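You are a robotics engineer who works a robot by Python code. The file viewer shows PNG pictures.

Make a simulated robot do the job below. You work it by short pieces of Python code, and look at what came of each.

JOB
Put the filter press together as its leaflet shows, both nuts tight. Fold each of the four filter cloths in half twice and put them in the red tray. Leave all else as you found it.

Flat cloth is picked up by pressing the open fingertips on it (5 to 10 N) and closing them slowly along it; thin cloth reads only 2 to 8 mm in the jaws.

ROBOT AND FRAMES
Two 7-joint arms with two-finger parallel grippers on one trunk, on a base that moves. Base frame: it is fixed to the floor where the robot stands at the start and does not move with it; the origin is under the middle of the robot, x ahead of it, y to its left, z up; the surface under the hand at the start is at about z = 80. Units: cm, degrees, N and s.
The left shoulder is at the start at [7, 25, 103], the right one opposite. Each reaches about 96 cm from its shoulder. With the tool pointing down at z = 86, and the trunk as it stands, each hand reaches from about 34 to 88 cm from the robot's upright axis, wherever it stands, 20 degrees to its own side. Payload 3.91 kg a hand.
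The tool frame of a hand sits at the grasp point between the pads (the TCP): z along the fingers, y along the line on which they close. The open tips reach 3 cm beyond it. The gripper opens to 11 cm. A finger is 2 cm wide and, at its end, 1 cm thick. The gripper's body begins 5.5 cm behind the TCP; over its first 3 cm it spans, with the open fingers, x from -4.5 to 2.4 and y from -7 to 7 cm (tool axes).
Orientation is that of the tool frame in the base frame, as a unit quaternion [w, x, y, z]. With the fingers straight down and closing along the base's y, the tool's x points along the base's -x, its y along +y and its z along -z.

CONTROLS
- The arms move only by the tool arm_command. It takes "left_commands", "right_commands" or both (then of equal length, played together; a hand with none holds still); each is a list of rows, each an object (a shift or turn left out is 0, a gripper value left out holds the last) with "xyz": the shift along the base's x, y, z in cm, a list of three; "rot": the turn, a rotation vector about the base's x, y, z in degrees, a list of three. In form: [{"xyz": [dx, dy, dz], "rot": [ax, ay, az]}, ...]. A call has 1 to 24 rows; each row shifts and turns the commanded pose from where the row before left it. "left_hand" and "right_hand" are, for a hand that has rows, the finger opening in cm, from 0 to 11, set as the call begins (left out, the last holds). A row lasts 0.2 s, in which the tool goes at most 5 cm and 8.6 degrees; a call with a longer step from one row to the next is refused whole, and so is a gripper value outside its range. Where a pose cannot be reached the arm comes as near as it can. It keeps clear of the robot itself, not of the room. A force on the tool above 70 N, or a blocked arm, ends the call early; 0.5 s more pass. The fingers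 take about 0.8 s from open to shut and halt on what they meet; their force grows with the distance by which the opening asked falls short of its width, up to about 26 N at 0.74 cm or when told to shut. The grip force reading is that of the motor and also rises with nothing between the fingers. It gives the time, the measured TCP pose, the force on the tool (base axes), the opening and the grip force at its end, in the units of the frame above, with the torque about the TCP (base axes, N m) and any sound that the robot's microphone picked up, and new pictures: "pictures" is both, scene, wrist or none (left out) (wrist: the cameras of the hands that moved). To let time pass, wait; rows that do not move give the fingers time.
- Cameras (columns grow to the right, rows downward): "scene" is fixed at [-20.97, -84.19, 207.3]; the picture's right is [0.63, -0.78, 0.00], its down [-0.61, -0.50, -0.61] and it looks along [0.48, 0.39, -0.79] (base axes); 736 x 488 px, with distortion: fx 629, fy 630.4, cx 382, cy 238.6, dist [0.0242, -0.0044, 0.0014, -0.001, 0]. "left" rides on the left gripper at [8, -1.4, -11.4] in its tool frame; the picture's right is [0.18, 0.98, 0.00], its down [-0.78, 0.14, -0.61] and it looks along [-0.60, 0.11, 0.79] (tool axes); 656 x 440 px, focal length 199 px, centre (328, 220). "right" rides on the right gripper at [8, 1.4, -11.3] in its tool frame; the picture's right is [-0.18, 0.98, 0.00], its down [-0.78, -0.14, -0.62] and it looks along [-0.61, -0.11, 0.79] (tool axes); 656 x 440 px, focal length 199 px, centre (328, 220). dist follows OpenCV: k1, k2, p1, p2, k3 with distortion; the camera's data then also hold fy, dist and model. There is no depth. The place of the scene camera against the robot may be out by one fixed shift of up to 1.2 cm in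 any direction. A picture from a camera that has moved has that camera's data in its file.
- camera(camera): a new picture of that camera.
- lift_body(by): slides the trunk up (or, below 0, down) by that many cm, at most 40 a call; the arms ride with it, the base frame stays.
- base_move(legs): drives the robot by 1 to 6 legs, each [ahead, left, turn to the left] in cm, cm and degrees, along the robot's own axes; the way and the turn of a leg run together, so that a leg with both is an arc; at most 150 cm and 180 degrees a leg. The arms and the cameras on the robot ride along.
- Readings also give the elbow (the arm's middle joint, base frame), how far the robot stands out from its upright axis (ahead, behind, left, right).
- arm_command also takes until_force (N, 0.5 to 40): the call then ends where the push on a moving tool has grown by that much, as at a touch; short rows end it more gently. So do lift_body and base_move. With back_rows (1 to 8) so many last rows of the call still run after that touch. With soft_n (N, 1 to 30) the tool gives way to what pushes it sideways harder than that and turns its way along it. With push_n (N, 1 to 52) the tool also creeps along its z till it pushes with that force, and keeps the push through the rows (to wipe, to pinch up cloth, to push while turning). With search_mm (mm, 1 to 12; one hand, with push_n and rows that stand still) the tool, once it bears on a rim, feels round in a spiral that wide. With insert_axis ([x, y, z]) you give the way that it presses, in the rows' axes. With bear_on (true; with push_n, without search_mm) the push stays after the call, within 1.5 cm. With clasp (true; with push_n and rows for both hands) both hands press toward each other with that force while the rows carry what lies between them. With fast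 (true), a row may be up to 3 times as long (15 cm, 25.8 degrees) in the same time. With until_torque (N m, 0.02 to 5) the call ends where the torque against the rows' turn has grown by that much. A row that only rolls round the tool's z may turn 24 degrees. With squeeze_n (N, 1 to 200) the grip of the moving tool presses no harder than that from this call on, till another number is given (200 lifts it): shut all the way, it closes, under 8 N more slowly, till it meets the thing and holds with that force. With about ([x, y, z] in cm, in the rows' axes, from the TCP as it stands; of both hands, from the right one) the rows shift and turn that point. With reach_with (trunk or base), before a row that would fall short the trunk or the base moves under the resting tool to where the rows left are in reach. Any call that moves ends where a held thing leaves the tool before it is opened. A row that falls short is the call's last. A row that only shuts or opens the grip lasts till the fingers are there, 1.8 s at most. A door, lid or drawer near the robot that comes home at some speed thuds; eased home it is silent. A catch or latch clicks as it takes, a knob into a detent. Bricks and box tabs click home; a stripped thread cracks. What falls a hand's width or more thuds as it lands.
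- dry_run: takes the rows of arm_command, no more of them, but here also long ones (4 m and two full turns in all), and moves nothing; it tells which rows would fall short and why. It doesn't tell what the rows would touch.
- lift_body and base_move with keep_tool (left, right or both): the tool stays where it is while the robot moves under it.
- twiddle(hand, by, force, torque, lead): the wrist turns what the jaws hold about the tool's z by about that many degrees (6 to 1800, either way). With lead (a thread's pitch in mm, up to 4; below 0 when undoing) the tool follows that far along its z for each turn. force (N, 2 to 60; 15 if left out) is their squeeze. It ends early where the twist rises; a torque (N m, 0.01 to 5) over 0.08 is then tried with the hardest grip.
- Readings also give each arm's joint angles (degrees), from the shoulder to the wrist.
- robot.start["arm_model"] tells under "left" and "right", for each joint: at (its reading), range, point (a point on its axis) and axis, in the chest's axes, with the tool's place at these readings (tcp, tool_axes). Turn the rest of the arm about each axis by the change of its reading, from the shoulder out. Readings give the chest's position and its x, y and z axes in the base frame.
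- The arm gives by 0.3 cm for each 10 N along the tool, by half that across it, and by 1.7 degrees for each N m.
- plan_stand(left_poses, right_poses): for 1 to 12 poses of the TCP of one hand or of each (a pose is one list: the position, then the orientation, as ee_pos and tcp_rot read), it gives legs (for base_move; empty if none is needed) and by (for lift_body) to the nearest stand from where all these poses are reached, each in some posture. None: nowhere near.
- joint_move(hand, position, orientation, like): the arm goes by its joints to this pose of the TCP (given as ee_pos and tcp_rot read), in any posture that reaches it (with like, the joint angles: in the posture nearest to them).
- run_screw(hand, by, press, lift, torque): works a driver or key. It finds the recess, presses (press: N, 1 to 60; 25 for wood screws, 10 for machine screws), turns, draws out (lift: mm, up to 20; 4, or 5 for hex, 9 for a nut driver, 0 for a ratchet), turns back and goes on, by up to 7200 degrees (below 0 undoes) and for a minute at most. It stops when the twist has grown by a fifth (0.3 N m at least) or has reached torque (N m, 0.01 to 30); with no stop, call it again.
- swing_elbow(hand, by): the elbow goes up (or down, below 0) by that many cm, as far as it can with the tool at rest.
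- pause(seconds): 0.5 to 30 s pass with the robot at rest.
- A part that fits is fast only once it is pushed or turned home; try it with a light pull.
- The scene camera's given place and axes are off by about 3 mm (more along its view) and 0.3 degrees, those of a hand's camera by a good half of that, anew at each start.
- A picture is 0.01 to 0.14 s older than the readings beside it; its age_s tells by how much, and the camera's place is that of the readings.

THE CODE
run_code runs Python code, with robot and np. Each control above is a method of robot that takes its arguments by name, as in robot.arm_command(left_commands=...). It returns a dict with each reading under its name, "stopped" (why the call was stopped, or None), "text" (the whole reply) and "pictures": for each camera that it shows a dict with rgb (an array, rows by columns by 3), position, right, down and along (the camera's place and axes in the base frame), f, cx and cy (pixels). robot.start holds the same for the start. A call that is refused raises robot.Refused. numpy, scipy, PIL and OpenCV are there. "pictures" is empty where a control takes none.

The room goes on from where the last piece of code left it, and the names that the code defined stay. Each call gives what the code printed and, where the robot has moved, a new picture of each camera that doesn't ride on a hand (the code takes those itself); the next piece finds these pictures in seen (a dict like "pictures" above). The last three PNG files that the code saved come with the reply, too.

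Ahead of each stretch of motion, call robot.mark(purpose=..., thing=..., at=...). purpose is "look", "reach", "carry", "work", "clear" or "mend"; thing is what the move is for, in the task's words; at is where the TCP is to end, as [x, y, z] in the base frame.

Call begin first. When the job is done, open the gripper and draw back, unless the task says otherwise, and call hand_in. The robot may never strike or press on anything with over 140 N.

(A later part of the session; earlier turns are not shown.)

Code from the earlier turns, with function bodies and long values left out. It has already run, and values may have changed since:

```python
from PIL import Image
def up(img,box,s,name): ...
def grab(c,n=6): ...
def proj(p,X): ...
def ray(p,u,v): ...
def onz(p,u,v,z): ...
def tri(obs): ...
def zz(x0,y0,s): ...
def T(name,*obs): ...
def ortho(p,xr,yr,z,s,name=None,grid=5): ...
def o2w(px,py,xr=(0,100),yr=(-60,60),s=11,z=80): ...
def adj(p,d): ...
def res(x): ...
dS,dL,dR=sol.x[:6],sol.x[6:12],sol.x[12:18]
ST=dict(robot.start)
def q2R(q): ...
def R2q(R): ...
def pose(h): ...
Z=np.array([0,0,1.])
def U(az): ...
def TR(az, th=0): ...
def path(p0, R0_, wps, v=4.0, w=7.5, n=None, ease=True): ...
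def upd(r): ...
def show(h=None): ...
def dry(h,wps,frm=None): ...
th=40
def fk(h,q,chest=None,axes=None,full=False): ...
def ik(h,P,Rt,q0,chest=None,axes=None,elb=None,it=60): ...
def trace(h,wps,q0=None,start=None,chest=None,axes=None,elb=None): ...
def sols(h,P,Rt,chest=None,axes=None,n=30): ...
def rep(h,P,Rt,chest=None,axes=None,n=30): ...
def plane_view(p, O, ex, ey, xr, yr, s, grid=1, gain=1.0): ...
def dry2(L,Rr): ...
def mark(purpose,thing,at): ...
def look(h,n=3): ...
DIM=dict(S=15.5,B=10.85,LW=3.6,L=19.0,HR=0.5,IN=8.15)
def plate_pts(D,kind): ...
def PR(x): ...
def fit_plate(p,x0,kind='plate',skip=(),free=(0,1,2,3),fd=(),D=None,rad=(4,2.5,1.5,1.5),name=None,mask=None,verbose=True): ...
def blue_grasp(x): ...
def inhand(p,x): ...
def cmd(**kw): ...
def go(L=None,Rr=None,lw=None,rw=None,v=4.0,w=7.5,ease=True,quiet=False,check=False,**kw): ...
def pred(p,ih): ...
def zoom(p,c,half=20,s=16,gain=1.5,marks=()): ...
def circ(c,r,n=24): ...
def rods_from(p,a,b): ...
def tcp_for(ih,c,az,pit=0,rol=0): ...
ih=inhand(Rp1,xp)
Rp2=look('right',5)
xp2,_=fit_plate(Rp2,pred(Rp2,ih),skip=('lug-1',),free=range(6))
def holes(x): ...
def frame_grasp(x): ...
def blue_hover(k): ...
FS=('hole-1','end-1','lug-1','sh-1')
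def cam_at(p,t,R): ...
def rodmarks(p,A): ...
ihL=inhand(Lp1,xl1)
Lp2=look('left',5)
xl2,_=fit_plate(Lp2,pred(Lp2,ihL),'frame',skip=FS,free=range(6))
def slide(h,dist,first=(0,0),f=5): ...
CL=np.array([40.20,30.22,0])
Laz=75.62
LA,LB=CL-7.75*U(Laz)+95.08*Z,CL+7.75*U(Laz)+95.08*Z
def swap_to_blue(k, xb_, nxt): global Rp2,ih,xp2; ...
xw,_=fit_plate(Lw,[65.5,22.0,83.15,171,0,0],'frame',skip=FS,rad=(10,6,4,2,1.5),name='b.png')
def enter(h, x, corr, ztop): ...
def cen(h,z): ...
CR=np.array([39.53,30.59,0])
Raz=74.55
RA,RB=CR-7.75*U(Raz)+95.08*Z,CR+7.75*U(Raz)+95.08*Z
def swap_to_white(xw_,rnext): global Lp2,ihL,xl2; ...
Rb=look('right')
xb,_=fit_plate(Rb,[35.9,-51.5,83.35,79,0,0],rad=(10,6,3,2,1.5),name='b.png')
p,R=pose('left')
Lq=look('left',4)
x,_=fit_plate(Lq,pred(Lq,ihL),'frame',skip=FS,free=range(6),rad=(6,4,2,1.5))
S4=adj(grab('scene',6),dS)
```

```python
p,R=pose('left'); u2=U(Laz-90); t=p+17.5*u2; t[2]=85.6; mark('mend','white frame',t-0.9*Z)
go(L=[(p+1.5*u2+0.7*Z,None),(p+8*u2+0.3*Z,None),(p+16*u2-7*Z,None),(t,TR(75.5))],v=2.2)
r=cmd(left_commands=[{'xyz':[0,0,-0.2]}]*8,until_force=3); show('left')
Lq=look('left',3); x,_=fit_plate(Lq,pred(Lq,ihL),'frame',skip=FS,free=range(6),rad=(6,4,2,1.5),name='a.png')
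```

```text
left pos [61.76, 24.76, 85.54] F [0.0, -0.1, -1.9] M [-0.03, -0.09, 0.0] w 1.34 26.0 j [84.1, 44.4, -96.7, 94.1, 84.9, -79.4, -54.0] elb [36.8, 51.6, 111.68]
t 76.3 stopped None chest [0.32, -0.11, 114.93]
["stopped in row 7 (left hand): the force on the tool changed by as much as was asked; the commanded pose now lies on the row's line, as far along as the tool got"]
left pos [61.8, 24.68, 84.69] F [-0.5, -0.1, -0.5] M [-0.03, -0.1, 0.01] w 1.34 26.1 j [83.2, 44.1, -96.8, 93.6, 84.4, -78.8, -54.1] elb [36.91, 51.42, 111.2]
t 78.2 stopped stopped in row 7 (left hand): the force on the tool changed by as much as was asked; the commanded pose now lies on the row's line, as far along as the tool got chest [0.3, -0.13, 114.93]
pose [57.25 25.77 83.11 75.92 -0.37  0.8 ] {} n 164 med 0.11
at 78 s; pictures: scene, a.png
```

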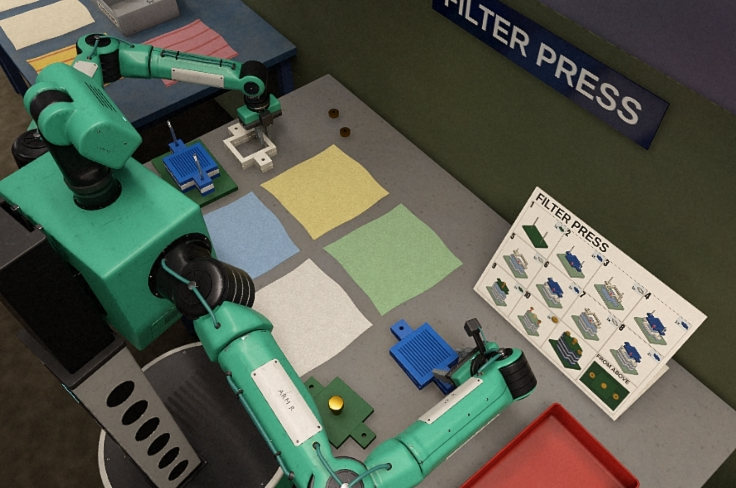

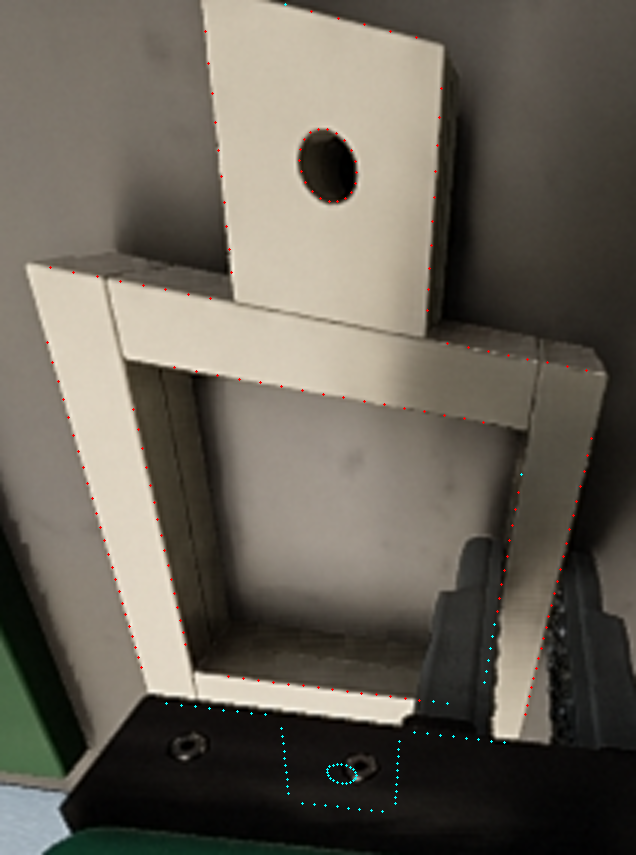

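```python
p,R=pose('left'); mark('mend','white frame',p+0.45*Z)
cmd(left_commands=[{},{},{'xyz':[0,0,0.45]}],left_hand=2.6)
cmd(left_commands=[{},{}],left_hand=0); show('left')
p,R=pose('left'); mark('carry','white frame',p+2.5*Z)
go(L=[(p+2.5*Z,None)],v=2)
Lq=look('left',3); x,_=fit_plate(Lq,x+[0,0,2.5,0,0,0],'frame',skip=FS,free=range(6),rad=(6,4,2,1.5),name='a.png'); ihL=inhand(Lq,x); print(ihL[0])
```

```text
left pos [61.8, 24.73, 85.18] F [0.1, -0.2, -0.1] M [-0.04, -0.04, 0.0] w 1.34 25.8 j [83.6, 44.2, -96.6, 93.7, 84.6, -79.4, -54.1] elb [36.79, 51.51, 111.4]
t 80.2 stopped None chest [0.3, -0.13, 114.93]
left pos [61.72, 24.67, 87.6] F [-0.1, 0.0, -1.2] M [-0.03, -0.03, -0.01] w 1.34 25.6 j [85.3, 44.7, -95.3, 94.8, 85.9, -81.7, -53.9] elb [36.7, 51.7, 112.29]
t 81.2 stopped None chest [0.31, -0.13, 114.93]
pose [57.15 25.74 85.47 75.92 -0.32  0.07] {} n 160 med 0.13
[-0.1   -4.684  2.139]
at 81 s; pictures: scene, a.png
```

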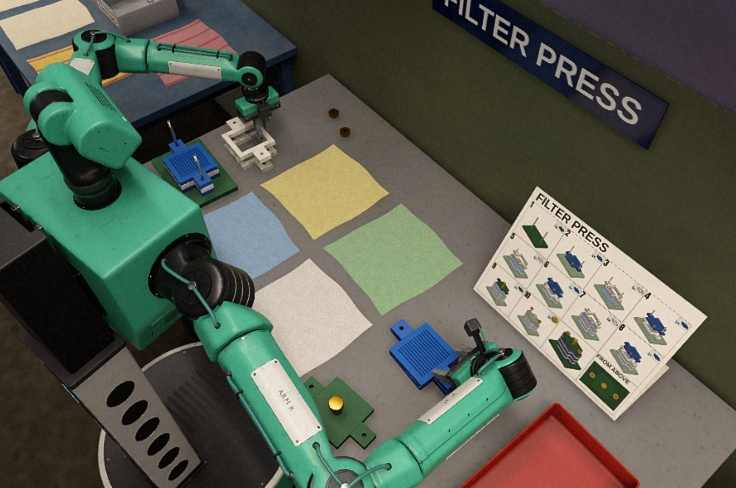

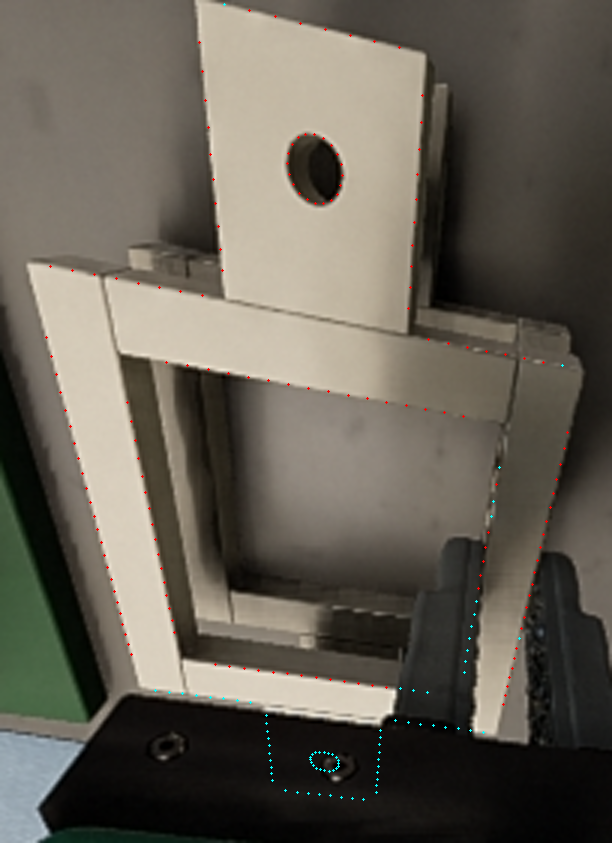

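```python
def blue_grasp(x): 
    u=U(x[3]); return x[:3]-u*(DIM['S']/2+0.8)+Z*1.8, TR(x[3],th)
def frame_grasp(x):
    return x[:3]+U(x[3]-90)*4.7+Z*2.0, TR(x[3])
t,Rt=tcp_for(ihL,CL+9.5*U(Laz-90)+98.5*Z,Laz); mark('carry','white frame',t); p,R=pose('left')
g,Rg=blue_grasp(xb)
go(L=[(p+7*Z-1.5*u2,None),(t,Rt)],Rr=[(g+[0.05,-0.05,-0.12],Rg)],v=3)
Lp1=look('left',5); xl1,_=fit_plate(Lp1,pred(Lp1,ihL),'frame',skip=FS,free=range(6)); ihL=inhand(Lp1,xl1)
Image.fromarray(np.hstack([zoom(Lp1,proj(Lp1,X),marks=rodmarks(Lp1,X)[:2]) for X in(LA,LB)])).save('a.png')
Rb=look('right'); xb,_=fit_plate(Rb,xb,skip=('lug-1',)); print(blue_grasp(xb)[0]-pose('right')[0])
```

```text
left pos [53.96, 26.75, 100.75] F [0.0, 0.0, -0.9] M [-0.03, -0.04, -0.01] w 1.34 26.4 j [95.7, 54.7, -89.6, 110.9, 94.9, -93.5, -48.0] elb [31.59, 56.51, 117.42]
t 82.9 stopped None chest [0.28, -0.14, 114.92]
right pos [34.07, -59.78, 85.04] F [-0.2, -0.2, 0.1] M [0.01, 0.0, 0.0] w 5.98 0.1 j [117.7, 111.1, -129.3, 95.7, -60.5, 79.8, -96.2] elb [-3.91, -62.89, 107.79]
t 82.9 stopped None chest [0.28, -0.14, 114.92]
pose [49.37 27.84 98.62 75.82 -0.53 -0.35] {} n 164 med 0.19
pose [ 36.01 -51.51  83.28  77.18   0.     0.  ] {} n 147 med 0.13
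[ 0.044 -0.062  0.044]
at 83 s; pictures: scene, a.png
```

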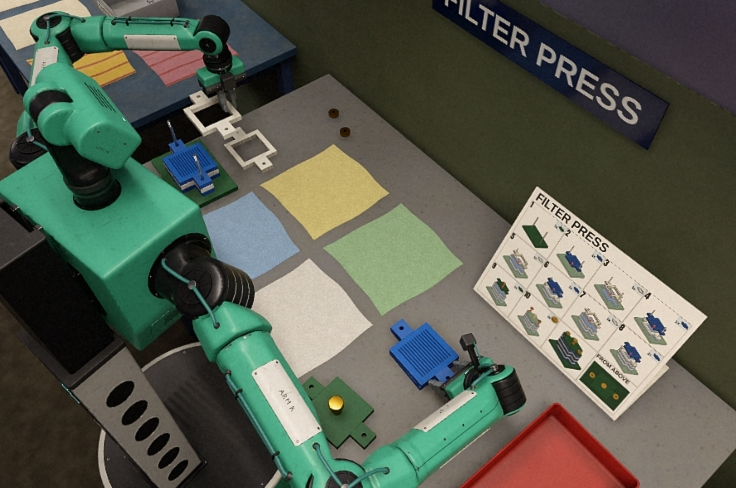

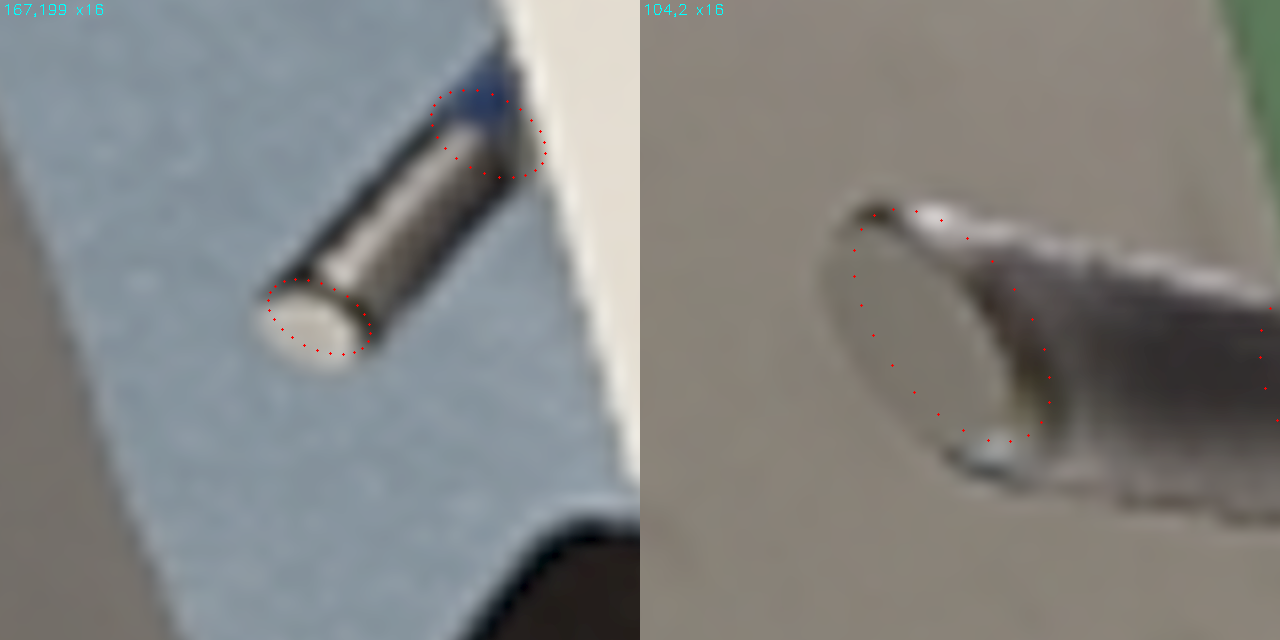

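```python
A_,B_,az_=rods_from(Lp1,(186.4,219.9),(121.6,23.25)); print((A_+B_)/2, CL)
C_=((A_+B_)/2+CL)/2; az_=(az_+Laz)/2
t,Rt=tcp_for(ihL,[C_[0],C_[1],96.95],az_); mark('carry','white frame',t); p,R=pose('left')
r=go(L=[(t+0.7*Z+(p-t)*[0.25,0.25,0],None),(t,Rt)],Rr=[(pose('right')[0]+[0.04,-0.06,0.03],None)],rw=0,v=2.5)
Lp2=look('left',4); xl2,_=fit_plate(Lp2,pred(Lp2,ihL),'frame',skip=FS,free=range(6)); ihL=inhand(Lp2,xl2)
hA,hB=holes(xl2); print(hA-LA,hB-LB)
Image.fromarray(zoom(Lp2,proj(Lp2,hB),20,16,gain=1.3,marks=[proj(Lp2,circ(cen(hB,95.0),0.38)),proj(Lp2,circ(hB-1.35*Z,0.48))])).save('a.png')
```

```text
[38.252 22.658 95.201] [42.069 37.68  95.201] 75.74312600133604
[40.161 30.169 95.201] [40.2  30.22  0.  ]
left pos [44.81, 29.2, 98.99] F [0.0, -0.3, -1.1] M [0.02, -0.03, 0.01] w 1.34 26.0 j [96.8, 66.1, -91.4, 126.8, 95.8, -91.7, -44.0] elb [24.92, 60.79, 116.48]
t 85.1 stopped None chest [0.23, -0.07, 114.39]
right pos [34.15, -59.94, 85.1] F [-0.1, 0.5, 0.2] M [0.1, -0.09, 0.03] w 3.58 26.2 j [117.7, 111.1, -128.4, 95.6, -60.2, 80.6, -96.1] elb [-3.89, -62.89, 107.31]
t 85.1 stopped None chest [0.23, -0.07, 114.39]
pose [40.21 30.24 96.86 75.45  0.41 -0.21] {} n 164 med 0.2
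[-0.009  0.028  1.832] [0.037 0.016 1.722]
at 85 s; pictures: scene, a.png
```

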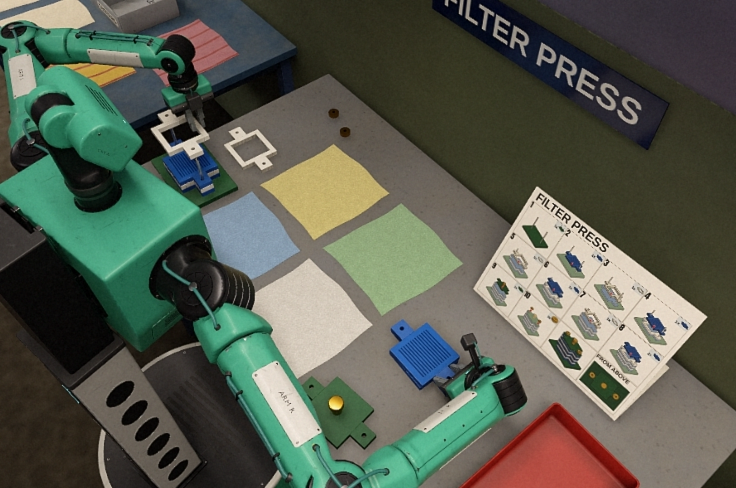

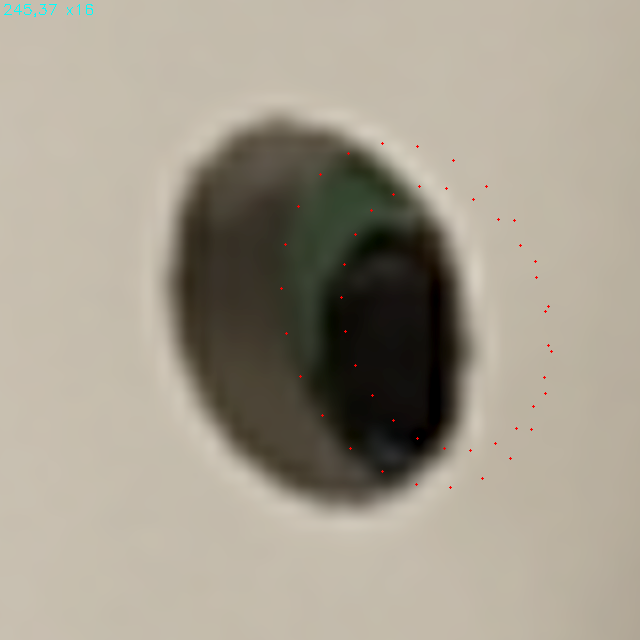

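```python
def enter(h,x,corr,ztop,dyaw=0,thing=None):
    p,R=pose(h); F0=np.array(ST[h+'_wrist_force']); M0=np.array(ST[h+'_moment'])
    mark('carry',thing or('blue plate' if h=='right' else 'white frame'),p-(x[2]-ztop)*Z)
    c=np.r_[corr,0]+np.cross(np.radians(dyaw)*Z,p-x[:3])
    d=x[2]-95.8; rows=[{'xyz':[float(c[0]),float(c[1]),-float(d-0.9)],'rot':[0,0,float(dyaw)]}]+[{'xyz':[0,0,-0.18]}]*5
    r=cmd(**{h+'_commands':rows},until_force=5); show(h)
    dF=np.array(ST[h+'_wrist_force'])-F0; dM=np.array(ST[h+'_moment'])-M0
    if r['stopped'] or dF[2]>1.5 or np.linalg.norm(dM[:2])>0.12: print('not free',dF,dM); return False
    z=x[2]+pose(h)[0][2]-p[2]
    r=slide(h,z-ztop,np.clip(dF[:2]*0.025,-0.06,0.06)); zz_=x[2]+pose(h)[0][2]-p[2]; print('top now',zz_,'expected',ztop)
    return bool(r['stopped']) and abs(zz_-ztop)<0.35
ok=enter('left',xl2,(-0.06,-0.055),87.47,0.28); print(ok)
Lq=look('left',3); up(Lq['rgb'],(0,0,656,440),2,'b.png')
```

```text
left pos [44.8, 29.1, 97.93] F [0.0, -0.1, -1.0] M [0.01, -0.04, 0.01] w 1.34 26.1 j [95.7, 66.1, -91.9, 126.9, 94.5, -90.7, -43.9] elb [24.91, 60.81, 116.08]
t 86.7 stopped None chest [0.23, -0.08, 114.39]
["stopped in row 21 (left hand): the force on the tool changed by as much as was asked; the commanded pose now lies on the row's line, as far along as the tool got"]
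left pos [44.84, 29.17, 89.66] F [0.3, 0.0, -0.2] M [0.03, -0.06, -0.01] w 1.34 26.2 j [86.6, 65.5, -95.9, 126.2, 84.2, -83.6, -43.7] elb [25.42, 60.59, 113.1]
t 91.3 stopped stopped in row 21 (left hand): the force on the tool changed by as much as was asked; the commanded pose now lies on the row's line, as far along as the tool got chest [0.22, -0.08, 114.38]
top now 87.52672799077028 expected 87.47
True
at 91 s; pictures: scene, b.png
```

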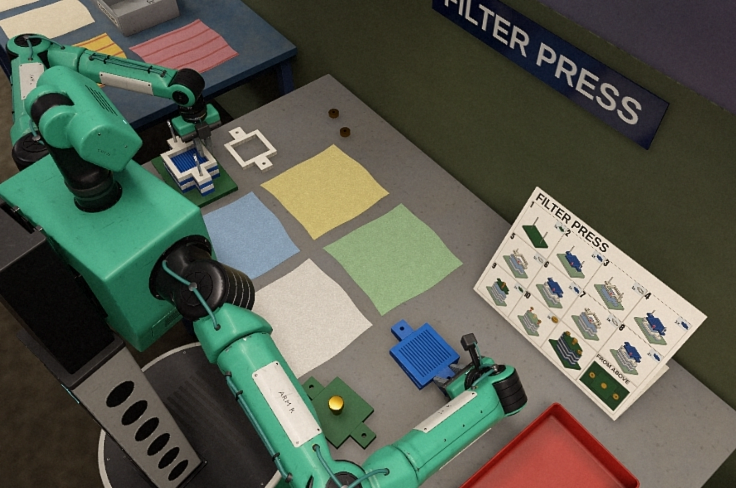

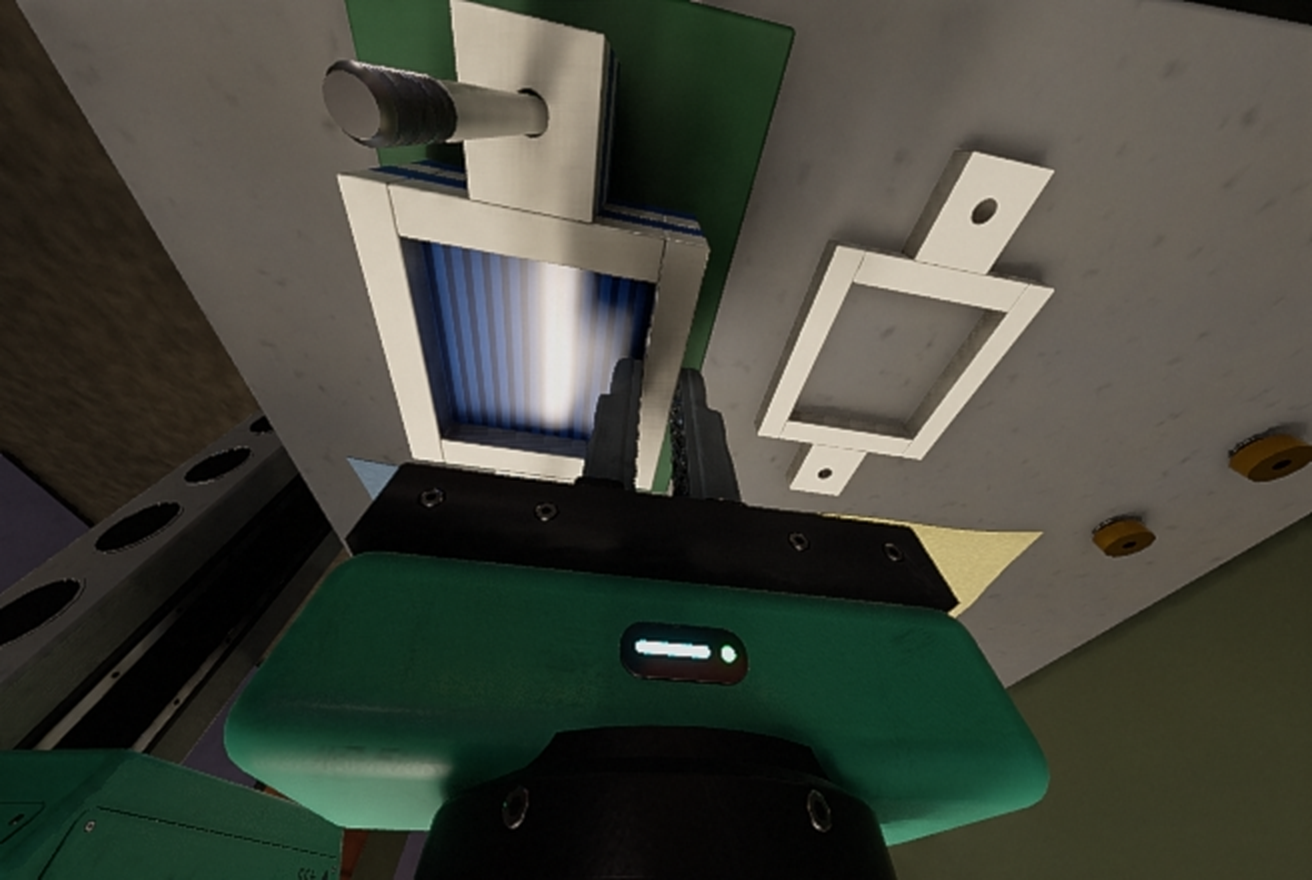

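```python
def swap_to_blue(xb_,Lw):
    global ih,xp2,Rp2
    pl,Rl=pose('left'); pr,Rr_=pose('right'); mark('clear','white frame',pl+4*Z)
    cmd(left_commands=[{},{}],left_hand=4.0)
    go(L=[(pl+4.0*Z,None)],Rr=[(pr+2.5*Z,None)],v=2.5,quiet=True)
    p=look('right'); x,_=fit_plate(p,xb_+[0,0,2.5,0,0,0],skip=('lug-1',),free=range(6),rad=(8,5,3,2,1.5)); ih=inhand(p,x); show('right')
    assert -2.7<ST['right_wrist_force'][2]<-1.0 and abs(x[4])<2
    t,Rt=tcp_for(ih,CR+96.95*Z,Raz); mark('carry','blue plate',t)
    go(L=Lw,Rr=[([37,-49,96.5],None),([42,-15,100.2],TR(78,th)),(t+[1.2,-4,1.5],Rt),(t,Rt)],v=4.4,check=True)
    Rp2=look('right',4); xp2,_=fit_plate(Rp2,pred(Rp2,ih),skip=('lug-1',),free=range(6)); ih=inhand(Rp2,xp2)
    hA,hB=holes(xp2); print(hA-RA,hB-RB)
    Image.fromarray(zoom(Rp2,proj(Rp2,hA),12,26,gain=1,marks=[proj(Rp2,circ(cen(hA,95.08),0.32))])).save('a.png')
xw,_=fit_plate(Lq,[57.2,25.75,81.75,75.9,0,0],'frame',rad=(6,4,2,1.5))
g,Rg=frame_grasp(xw)
swap_to_blue(xb,[([54,26.8,94],None),(g+4*Z,Rg)])
Lw=look('left'); xw,_=fit_plate(Lw,xw,'frame',skip=FS,rad=(6,4,2,1.5),name='b.png')
```

```text
pose [57.06 25.85 81.65 75.5   0.    0.  ] {} n 240 med 0.2
pose [ 35.95 -51.67  85.75  77.72  -0.2    0.29] {} n 149 med 0.1
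right pos [34.12, -59.93, 87.56] F [-0.2, 0.0, -1.6] M [-0.18, 0.04, -0.02] w 3.58 25.9 j [116.5, 111.6, -123.8, 97.0, -60.3, 83.3, -93.6] elb [-4.29, -62.78, 107.5]
t 93.2 stopped None chest [0.24, -0.1, 114.38]
left pos [61.64, 24.77, 87.61] F [0.1, 0.0, -0.1] M [0.0, 0.03, 0.0] w 4.03 0.0 j [85.2, 45.0, -94.2, 95.6, 85.8, -82.7, -53.3] elb [36.59, 51.91, 111.7]
t 98.6 stopped None chest [0.46, 0.16, 114.34]
right pos [37.3, 22.45, 98.82] F [-0.1, 0.0, -1.7] M [-0.16, 0.05, 0.0] w 3.58 26.1 j [107.3, -1.1, -103.8, 115.9, -116.5, 43.3, 59.7] elb [45.3, -22.29, 125.8]
t 98.6 stopped None chest [0.46, 0.16, 114.34]
pose [39.58 30.59 97.09 74.63  0.09 -0.14] {} n 139 med 0.11
[0.056 0.001 2.023] [0.036 0.007 1.998]
pose [57.21 25.73 81.67 75.84  0.    0.  ] {} n 170 med 0.1
at 99 s; pictures: scene, a.png, b.png
```

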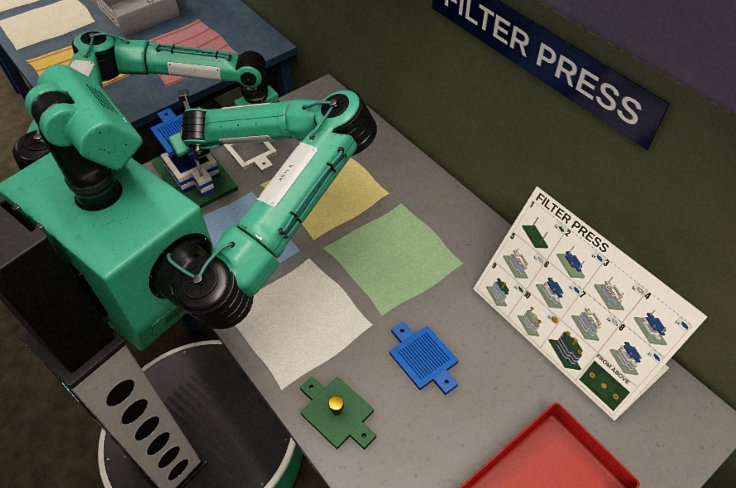

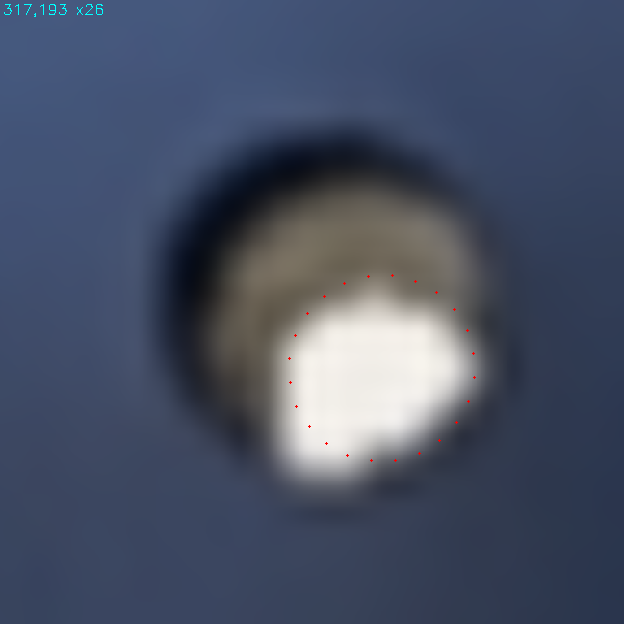

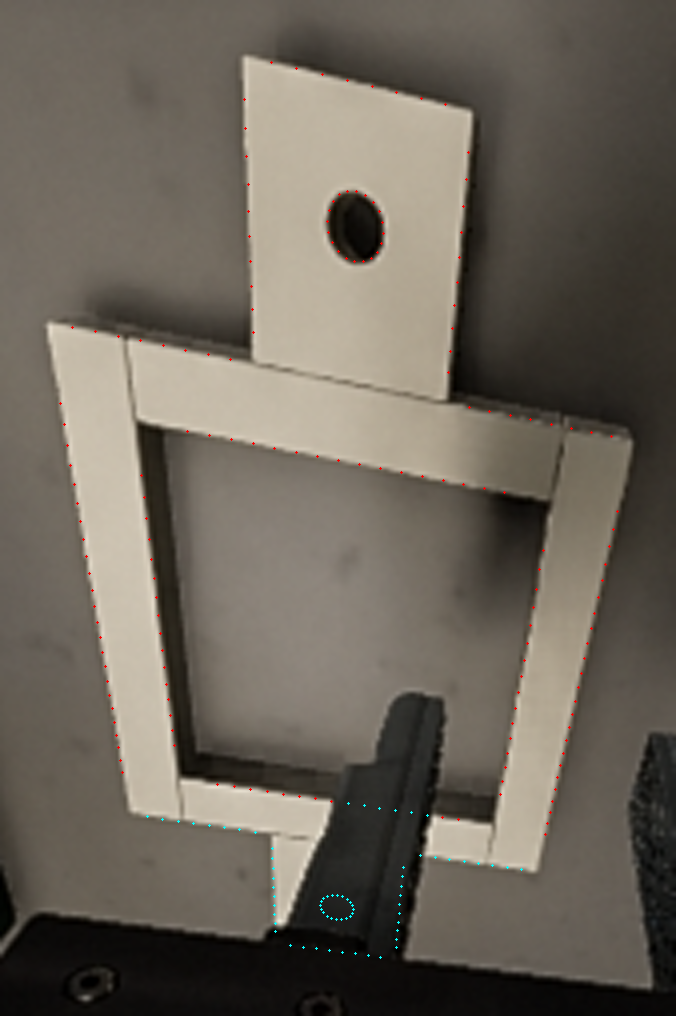

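```python
ok=enter('right',xp2,(-0.04,-0.035),88.9,-0.05); print(ok)
Rp=look('right',3); up(Rp['rgb'],(0,0,656,440),2,'b.png')
```

```text
right pos [37.25, 22.49, 97.45] F [-0.2, 0.0, -1.8] M [-0.17, 0.04, -0.01] w 3.58 25.3 j [105.6, -1.3, -104.7, 115.8, -118.9, 43.5, 60.5] elb [45.6, -22.1, 124.6]
t 100.1 stopped None chest [0.47, 0.17, 114.34]
["stopped in row 17 (right hand): the force on the tool changed by as much as was asked; the commanded pose now lies on the row's line, as far along as the tool got"]
right pos [37.27, 22.4, 90.78] F [0.1, -0.2, 0.5] M [-0.09, 0.16, 0.02] w 3.58 26.1 j [97.4, -2.4, -109.8, 114.4, -130.3, 43.3, 64.1] elb [46.61, -21.49, 118.99]
t 104.1 stopped stopped in row 17 (right hand): the force on the tool changed by as much as was asked; the commanded pose now lies on the row's line, as far along as the tool got chest [0.45, 0.16, 114.46]
top now 89.0504341309902 expected 88.9
True
at 104 s; pictures: scene, b.png
```

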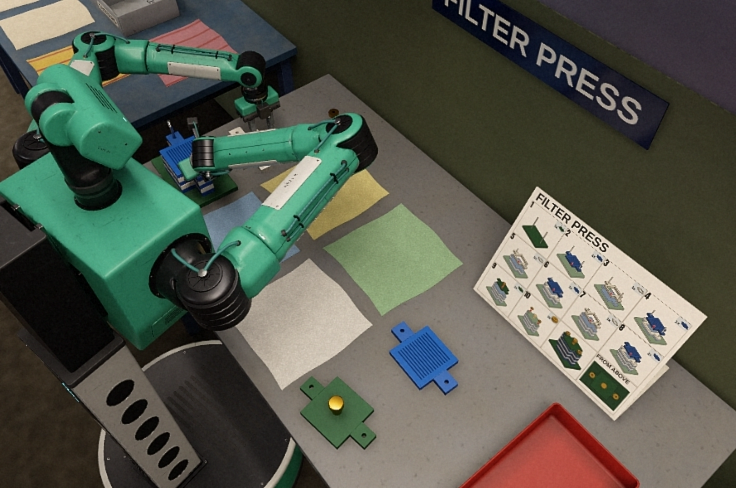

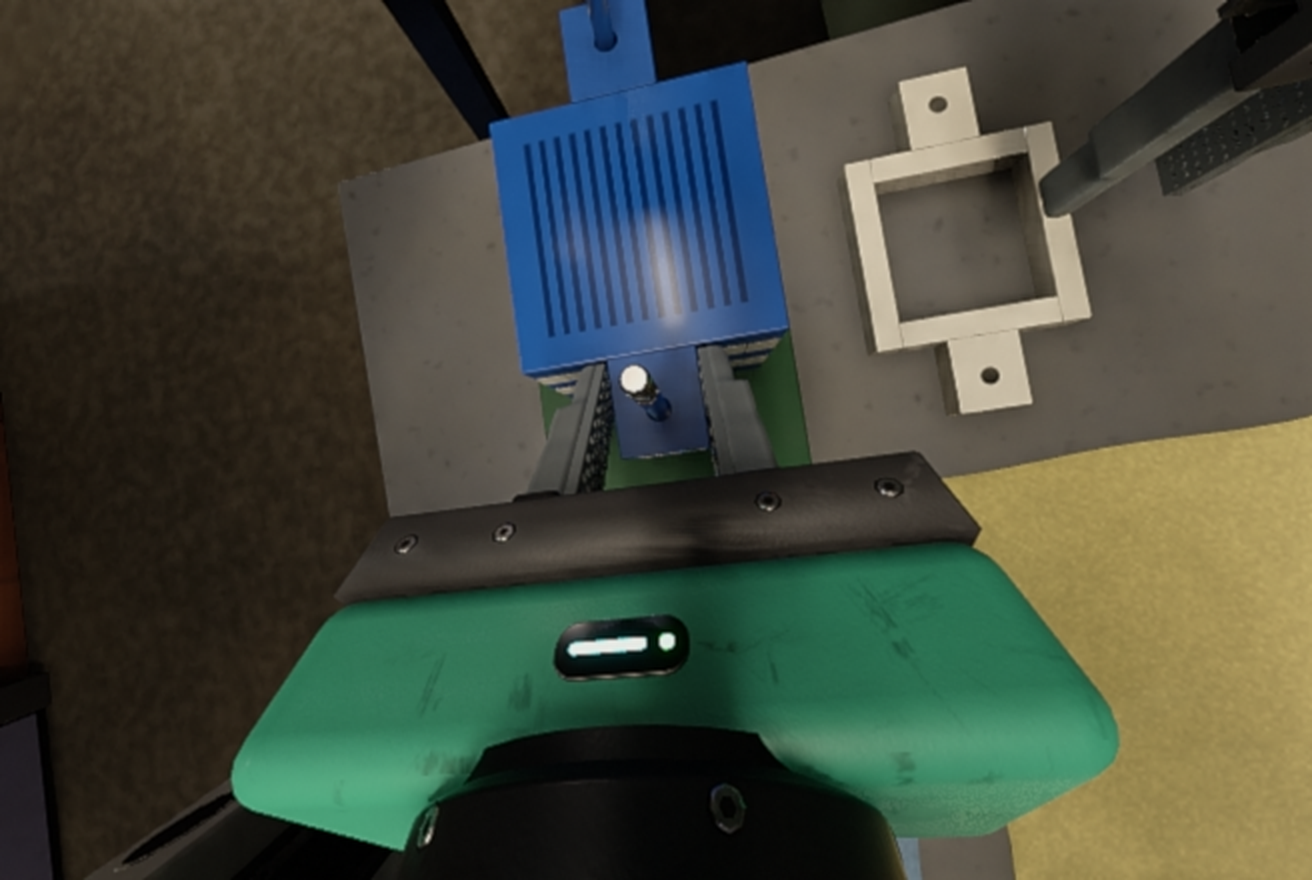

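```python
CL=np.array([40.19,30.20,0]); Laz=75.68
LA,LB=CL-7.75*U(Laz)+95.08*Z,CL+7.75*U(Laz)+95.08*Z
p,R=pose('right'); mark('clear','blue plate',p-11*R[:,2])
g,Rg=frame_grasp(xw); g=g+[0.03,0.0,-0.08]
go(L=[(g,Rg)],rw=6.0,Rr=[(p,R)],v=2,quiet=True)
q=look('left',2); x,_=fit_plate(q,xw,'frame',skip=FS); d=frame_grasp(x)[0]-pose('left')[0]; print('left off',d)
assert np.linalg.norm(d)<0.4
go(L=[(pose('left')[0]+d,None)],lw=0,Rr=[(p-4*R[:,2],None),(p-10*R[:,2]+[1,-2,0],None)],v=3,quiet=True); show('left')
assert 1.1<ST['left_gripper_width']<1.45
q=look('left',3); x,_=fit_plate(q,x,'frame',skip=FS,free=range(6)); ihL=inhand(q,x)
t,Rt=tcp_for(ihL,CL+96.95*Z,Laz); mark('carry','white frame',t); pl=pose('left')[0]
go(L=[(pl+6*Z,None),(t+13.5*u2-1.5*Z,Rt),(t+8.5*u2+1.5*Z,Rt),(t+1.6*u2+0.9*Z,Rt),(t,Rt)],Rr=[([42,-12,99],TR(78,th)),([36,-50,95],None),([33.9,-59.8,88.3],TR(75.5,th))],v=4.2,check=True)
Lp2=look('left',4); xl2,_=fit_plate(Lp2,pred(Lp2,ihL),'frame',skip=FS,free=range(6)); ihL=inhand(Lp2,xl2)
hA,hB=holes(xl2); print(hA-LA,hB-LB)
Image.fromarray(zoom(Lp2,proj(Lp2,hB),20,16,gain=1.3,marks=[proj(Lp2,circ(cen(hB,95.0),0.38)),proj(Lp2,circ(hB-1.35*Z,0.48))])).save('a.png')
Rb=look('right'); xb,_=fit_plate(Rb,[35.95,-51.5,82.0,75.3,0,0],rad=(10,6,3,2,1.5),name='b.png')
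```

```text
pose [57.15 25.73 81.6  75.88  0.    0.  ] {} n 167 med 0.11
left off [-0.067  0.048  0.039]
left pos [61.71, 24.64, 83.61] F [0.2, -0.4, -0.2] M [0.02, -0.01, -0.01] w 1.34 26.0 j [81.5, 44.1, -95.1, 93.8, 83.0, -79.3, -53.6] elb [36.72, 51.4, 109.91]
t 107.0 stopped None chest [0.44, 0.13, 114.54]
pose [57.14 25.77 81.72 75.74 -0.51 -0.35] {} n 166 med 0.11
left pos [44.78, 29.02, 98.81] F [0.2, -0.2, -1.1] M [0.01, -0.02, 0.01] w 1.34 25.8 j [94.6, 65.8, -89.1, 127.0, 95.0, -92.6, -43.0] elb [25.12, 60.71, 115.91]
t 112.1 stopped None chest [0.24, -0.08, 114.39]
right pos [33.87, -59.81, 88.26] F [-0.1, 0.0, 0.0] M [0.0, 0.01, -0.01] w 5.98 0.0 j [116.3, 112.8, -122.3, 98.2, -60.6, 83.2, -91.4] elb [-4.99, -62.51, 107.32]
t 112.1 stopped None chest [0.24, -0.08, 114.39]
pose [40.18 30.1  96.96 75.8  -0.11 -0.12] {} n 164 med 0.2
[ 0.01  -0.1    1.868] [-0.022 -0.092  1.897]
pose [ 35.92 -51.45  81.97  75.56   0.     0.  ] {} n 171 med 0.19
at 112 s; pictures: scene, a.png, b.png
```

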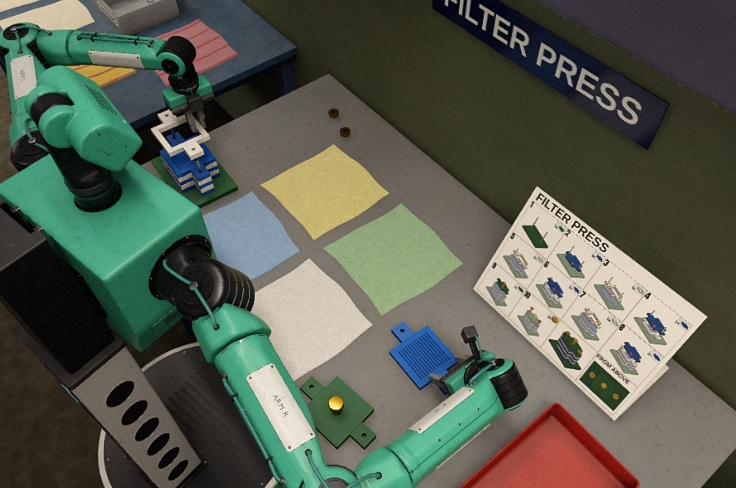

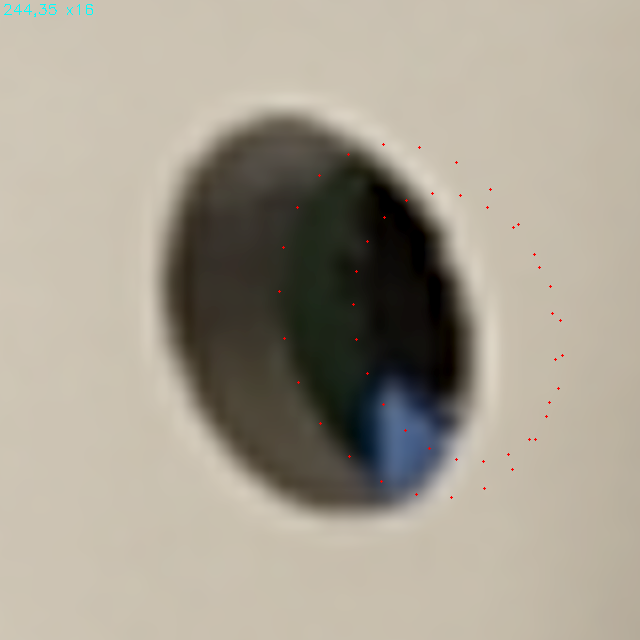

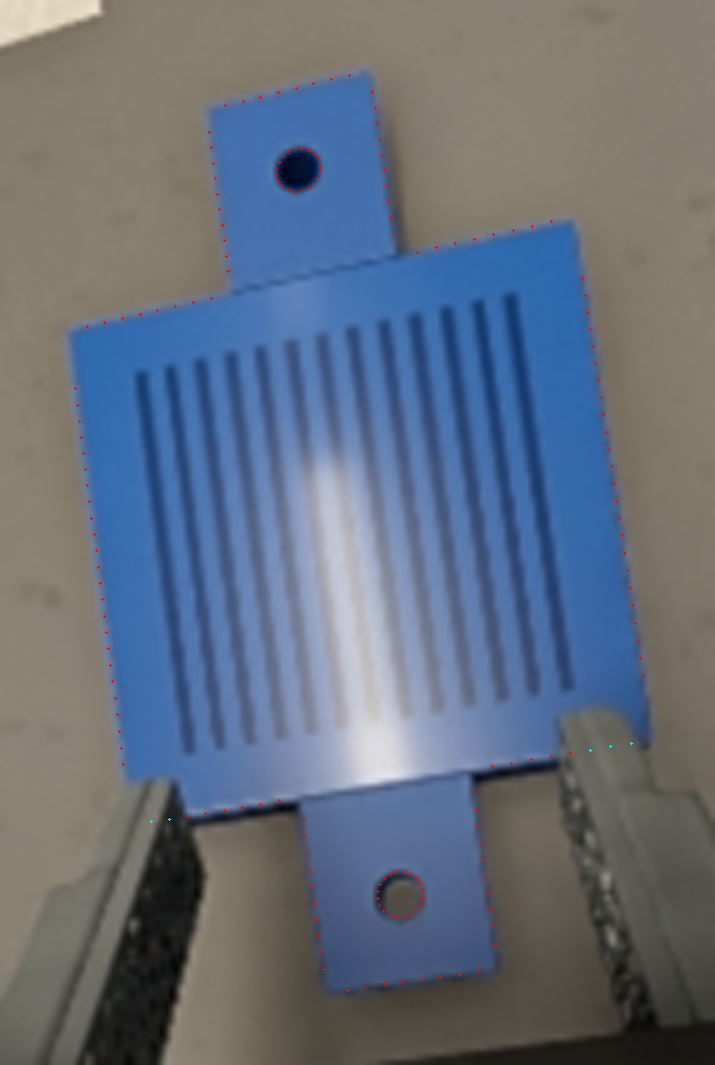

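```python
ok=enter('left',xl2,(0.0,0.10),90.25,-0.1); print(ok)
Lq=look('left',3); up(Lq['rgb'],(0,0,656,440),2,'b.png')
```

```text
left pos [44.8, 29.13, 97.69] F [0.1, -0.1, -1.0] M [-0.02, -0.03, 0.0] w 1.34 26.0 j [93.3, 66.1, -89.7, 127.0, 93.6, -91.5, -43.3] elb [24.99, 60.8, 115.52]
t 113.8 stopped None chest [0.25, -0.09, 114.39]
["stopped in row 15 (left hand): the force on the tool changed by as much as was asked; the commanded pose now lies on the row's line, as far along as the tool got"]
left pos [44.85, 29.07, 92.2] F [-0.3, 0.1, -0.9] M [0.01, -0.02, -0.04] w 1.34 25.8 j [87.3, 65.8, -92.3, 126.8, 86.7, -86.6, -43.3] elb [25.21, 60.71, 113.49]
t 117.3 stopped stopped in row 15 (left hand): the force on the tool changed by as much as was asked; the commanded pose now lies on the row's line, as far along as the tool got chest [0.23, -0.08, 114.39]
top now 90.35255714166749 expected 90.25
True
at 117 s; pictures: scene, b.png
```

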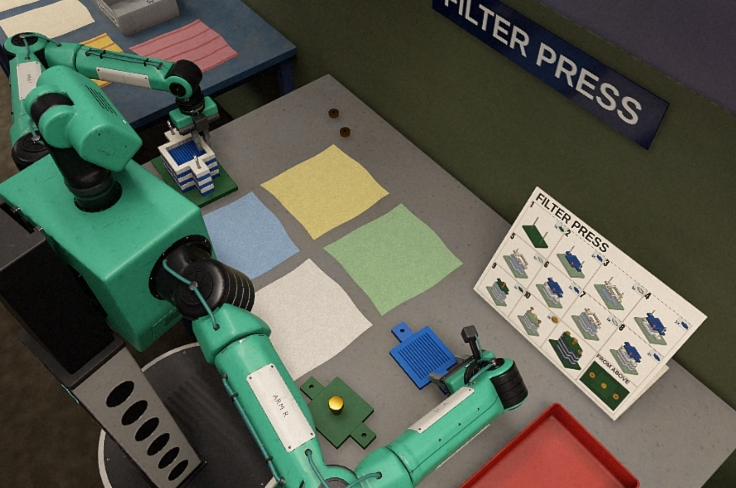

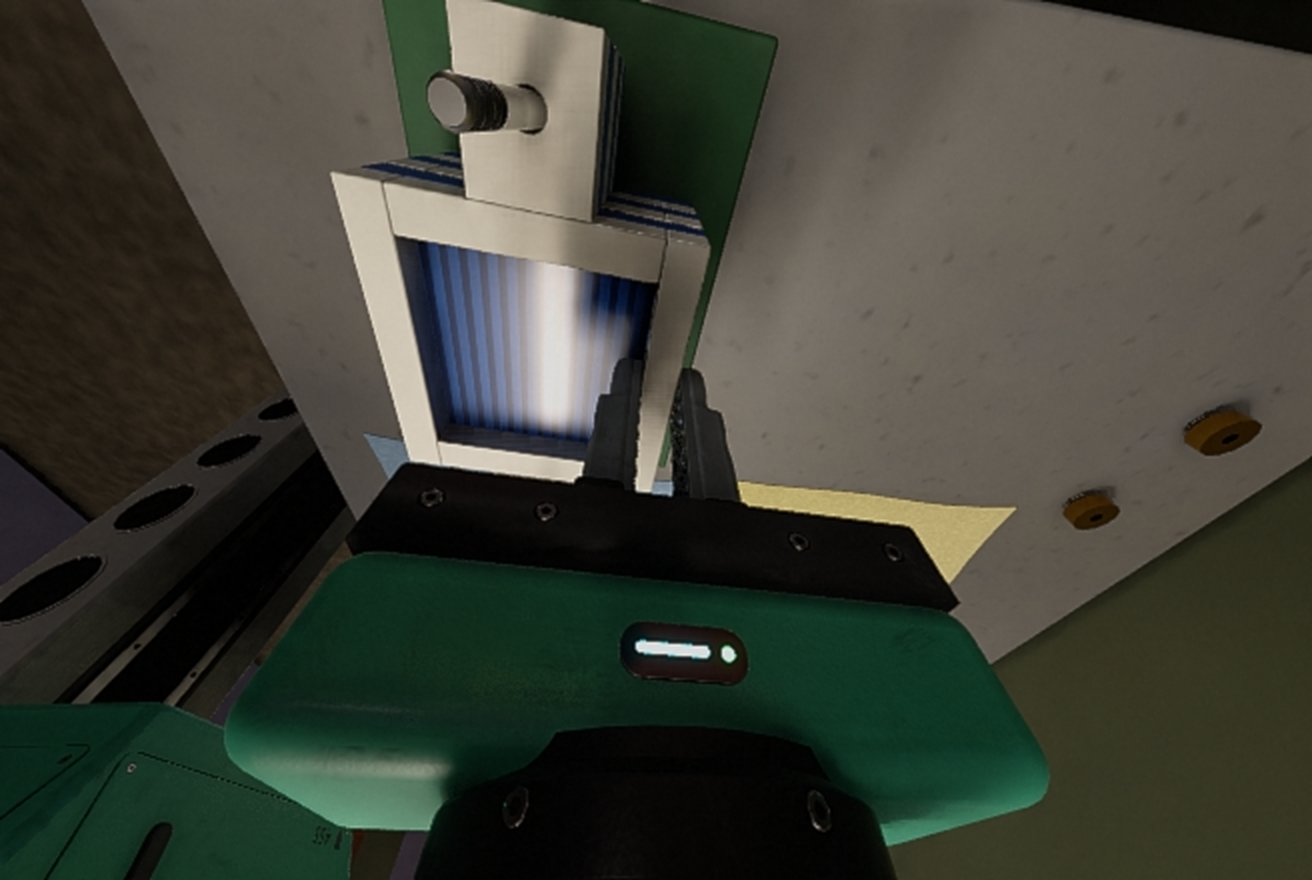

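```python
g,Rg=blue_grasp(xb); mark('reach','blue plate',g)
pl,Rl=pose('left')
go(L=[(pl,Rl)],lw=5.0,Rr=[(g+[0.05,-0.05,-0.08],Rg)],v=2.5,quiet=True); show('right')
Rb=look('right'); xb,_=fit_plate(Rb,xb,skip=('lug-1',)); d=blue_grasp(xb)[0]-pose('right')[0]; print(d); assert np.linalg.norm(d)<0.4
mark('clear','white frame',pl+4*Z)
go(L=[(pl+4*Z,None)],Rr=[(pose('right')[0]+d,None)],rw=0,v=2,quiet=True); show('right')
assert 3.4<ST['right_gripper_width']<3.7
p=look('right'); x,_=fit_plate(p,xb,skip=('lug-1',),free=range(6)); ih=inhand(p,x)
t,Rt=tcp_for(ih,CR+96.95*Z,Raz); mark('carry','blue plate',t); pr=pose('right')[0]
go(L=[([54,26,98],TR(90)),([72,16,94],TR(165))],Rr=[(pr+4*Z,None),([37,-49,96.5],None),([42,-15,100.2],TR(76,th)),(t+[1.2,-4,1.5],Rt),(t,Rt)],v=4.6,check=True)
Rp2=look('right',4); xp2,_=fit_plate(Rp2,pred(Rp2,ih),skip=('lug-1',),free=range(6)); ih=inhand(Rp2,xp2)
hA,hB=holes(xp2); print(hA-RA,hB-RB)
Image.fromarray(zoom(Rp2,proj(Rp2,hA),12,26,gain=1,marks=[proj(Rp2,circ(cen(hA,95.08),0.32))])).save('a.png')
Ln=look('left',4); up(Ln['rgb'],(0,0,656,440),2,'b.png')
```

```text
right pos [33.84, -59.82, 83.62] F [0.0, 0.2, -0.1] M [-0.02, 0.03, 0.0] w 5.98 0.1 j [116.7, 111.6, -129.8, 95.9, -60.2, 77.4, -96.3] elb [-4.3, -62.78, 107.3]
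t 118.4 stopped None chest [0.24, -0.09, 114.4]
pose [ 35.94 -51.51  81.87  75.5    0.     0.  ] {} n 148 med 0.19
[-0.038  0.028  0.048]
right pos [33.85, -59.79, 83.7] F [-0.8, -0.4, 0.8] M [0.18, -0.1, 0.07] w 3.58 26.2 j [116.6, 111.4, -129.7, 95.9, -60.1, 77.5, -96.1] elb [-4.2, -62.79, 107.4]
t 119.4 stopped None chest [0.23, -0.09, 114.4]
pose [ 36.04 -51.51  81.9   75.87  -0.49   0.65] {} n 148 med 0.1
left pos [72.03, 16.18, 93.85] F [0.3, -0.2, -0.3] M [0.02, 0.04, 0.01] w 5.02 0.1 j [89.9, 25.8, -91.6, 70.4, 90.6, -88.4, 29.7] elb [43.92, 40.61, 114.31]
t 124.5 stopped None chest [0.51, 0.11, 114.37]
right pos [37.1, 22.53, 98.95] F [-0.2, -0.1, -1.7] M [-0.14, 0.03, -0.02] w 3.58 25.5 j [106.5, -1.2, -102.7, 115.6, -115.1, 44.9, 58.0] elb [45.38, -22.2, 125.31]
t 124.5 stopped None chest [0.51, 0.11, 114.37]
pose [39.39 30.7  97.1  74.66  0.78 -0.14] {} n 141 med 0.11
[-0.127  0.109  2.122] [-0.156  0.115  1.91 ]
at 124 s; pictures: scene, a.png, b.png
```

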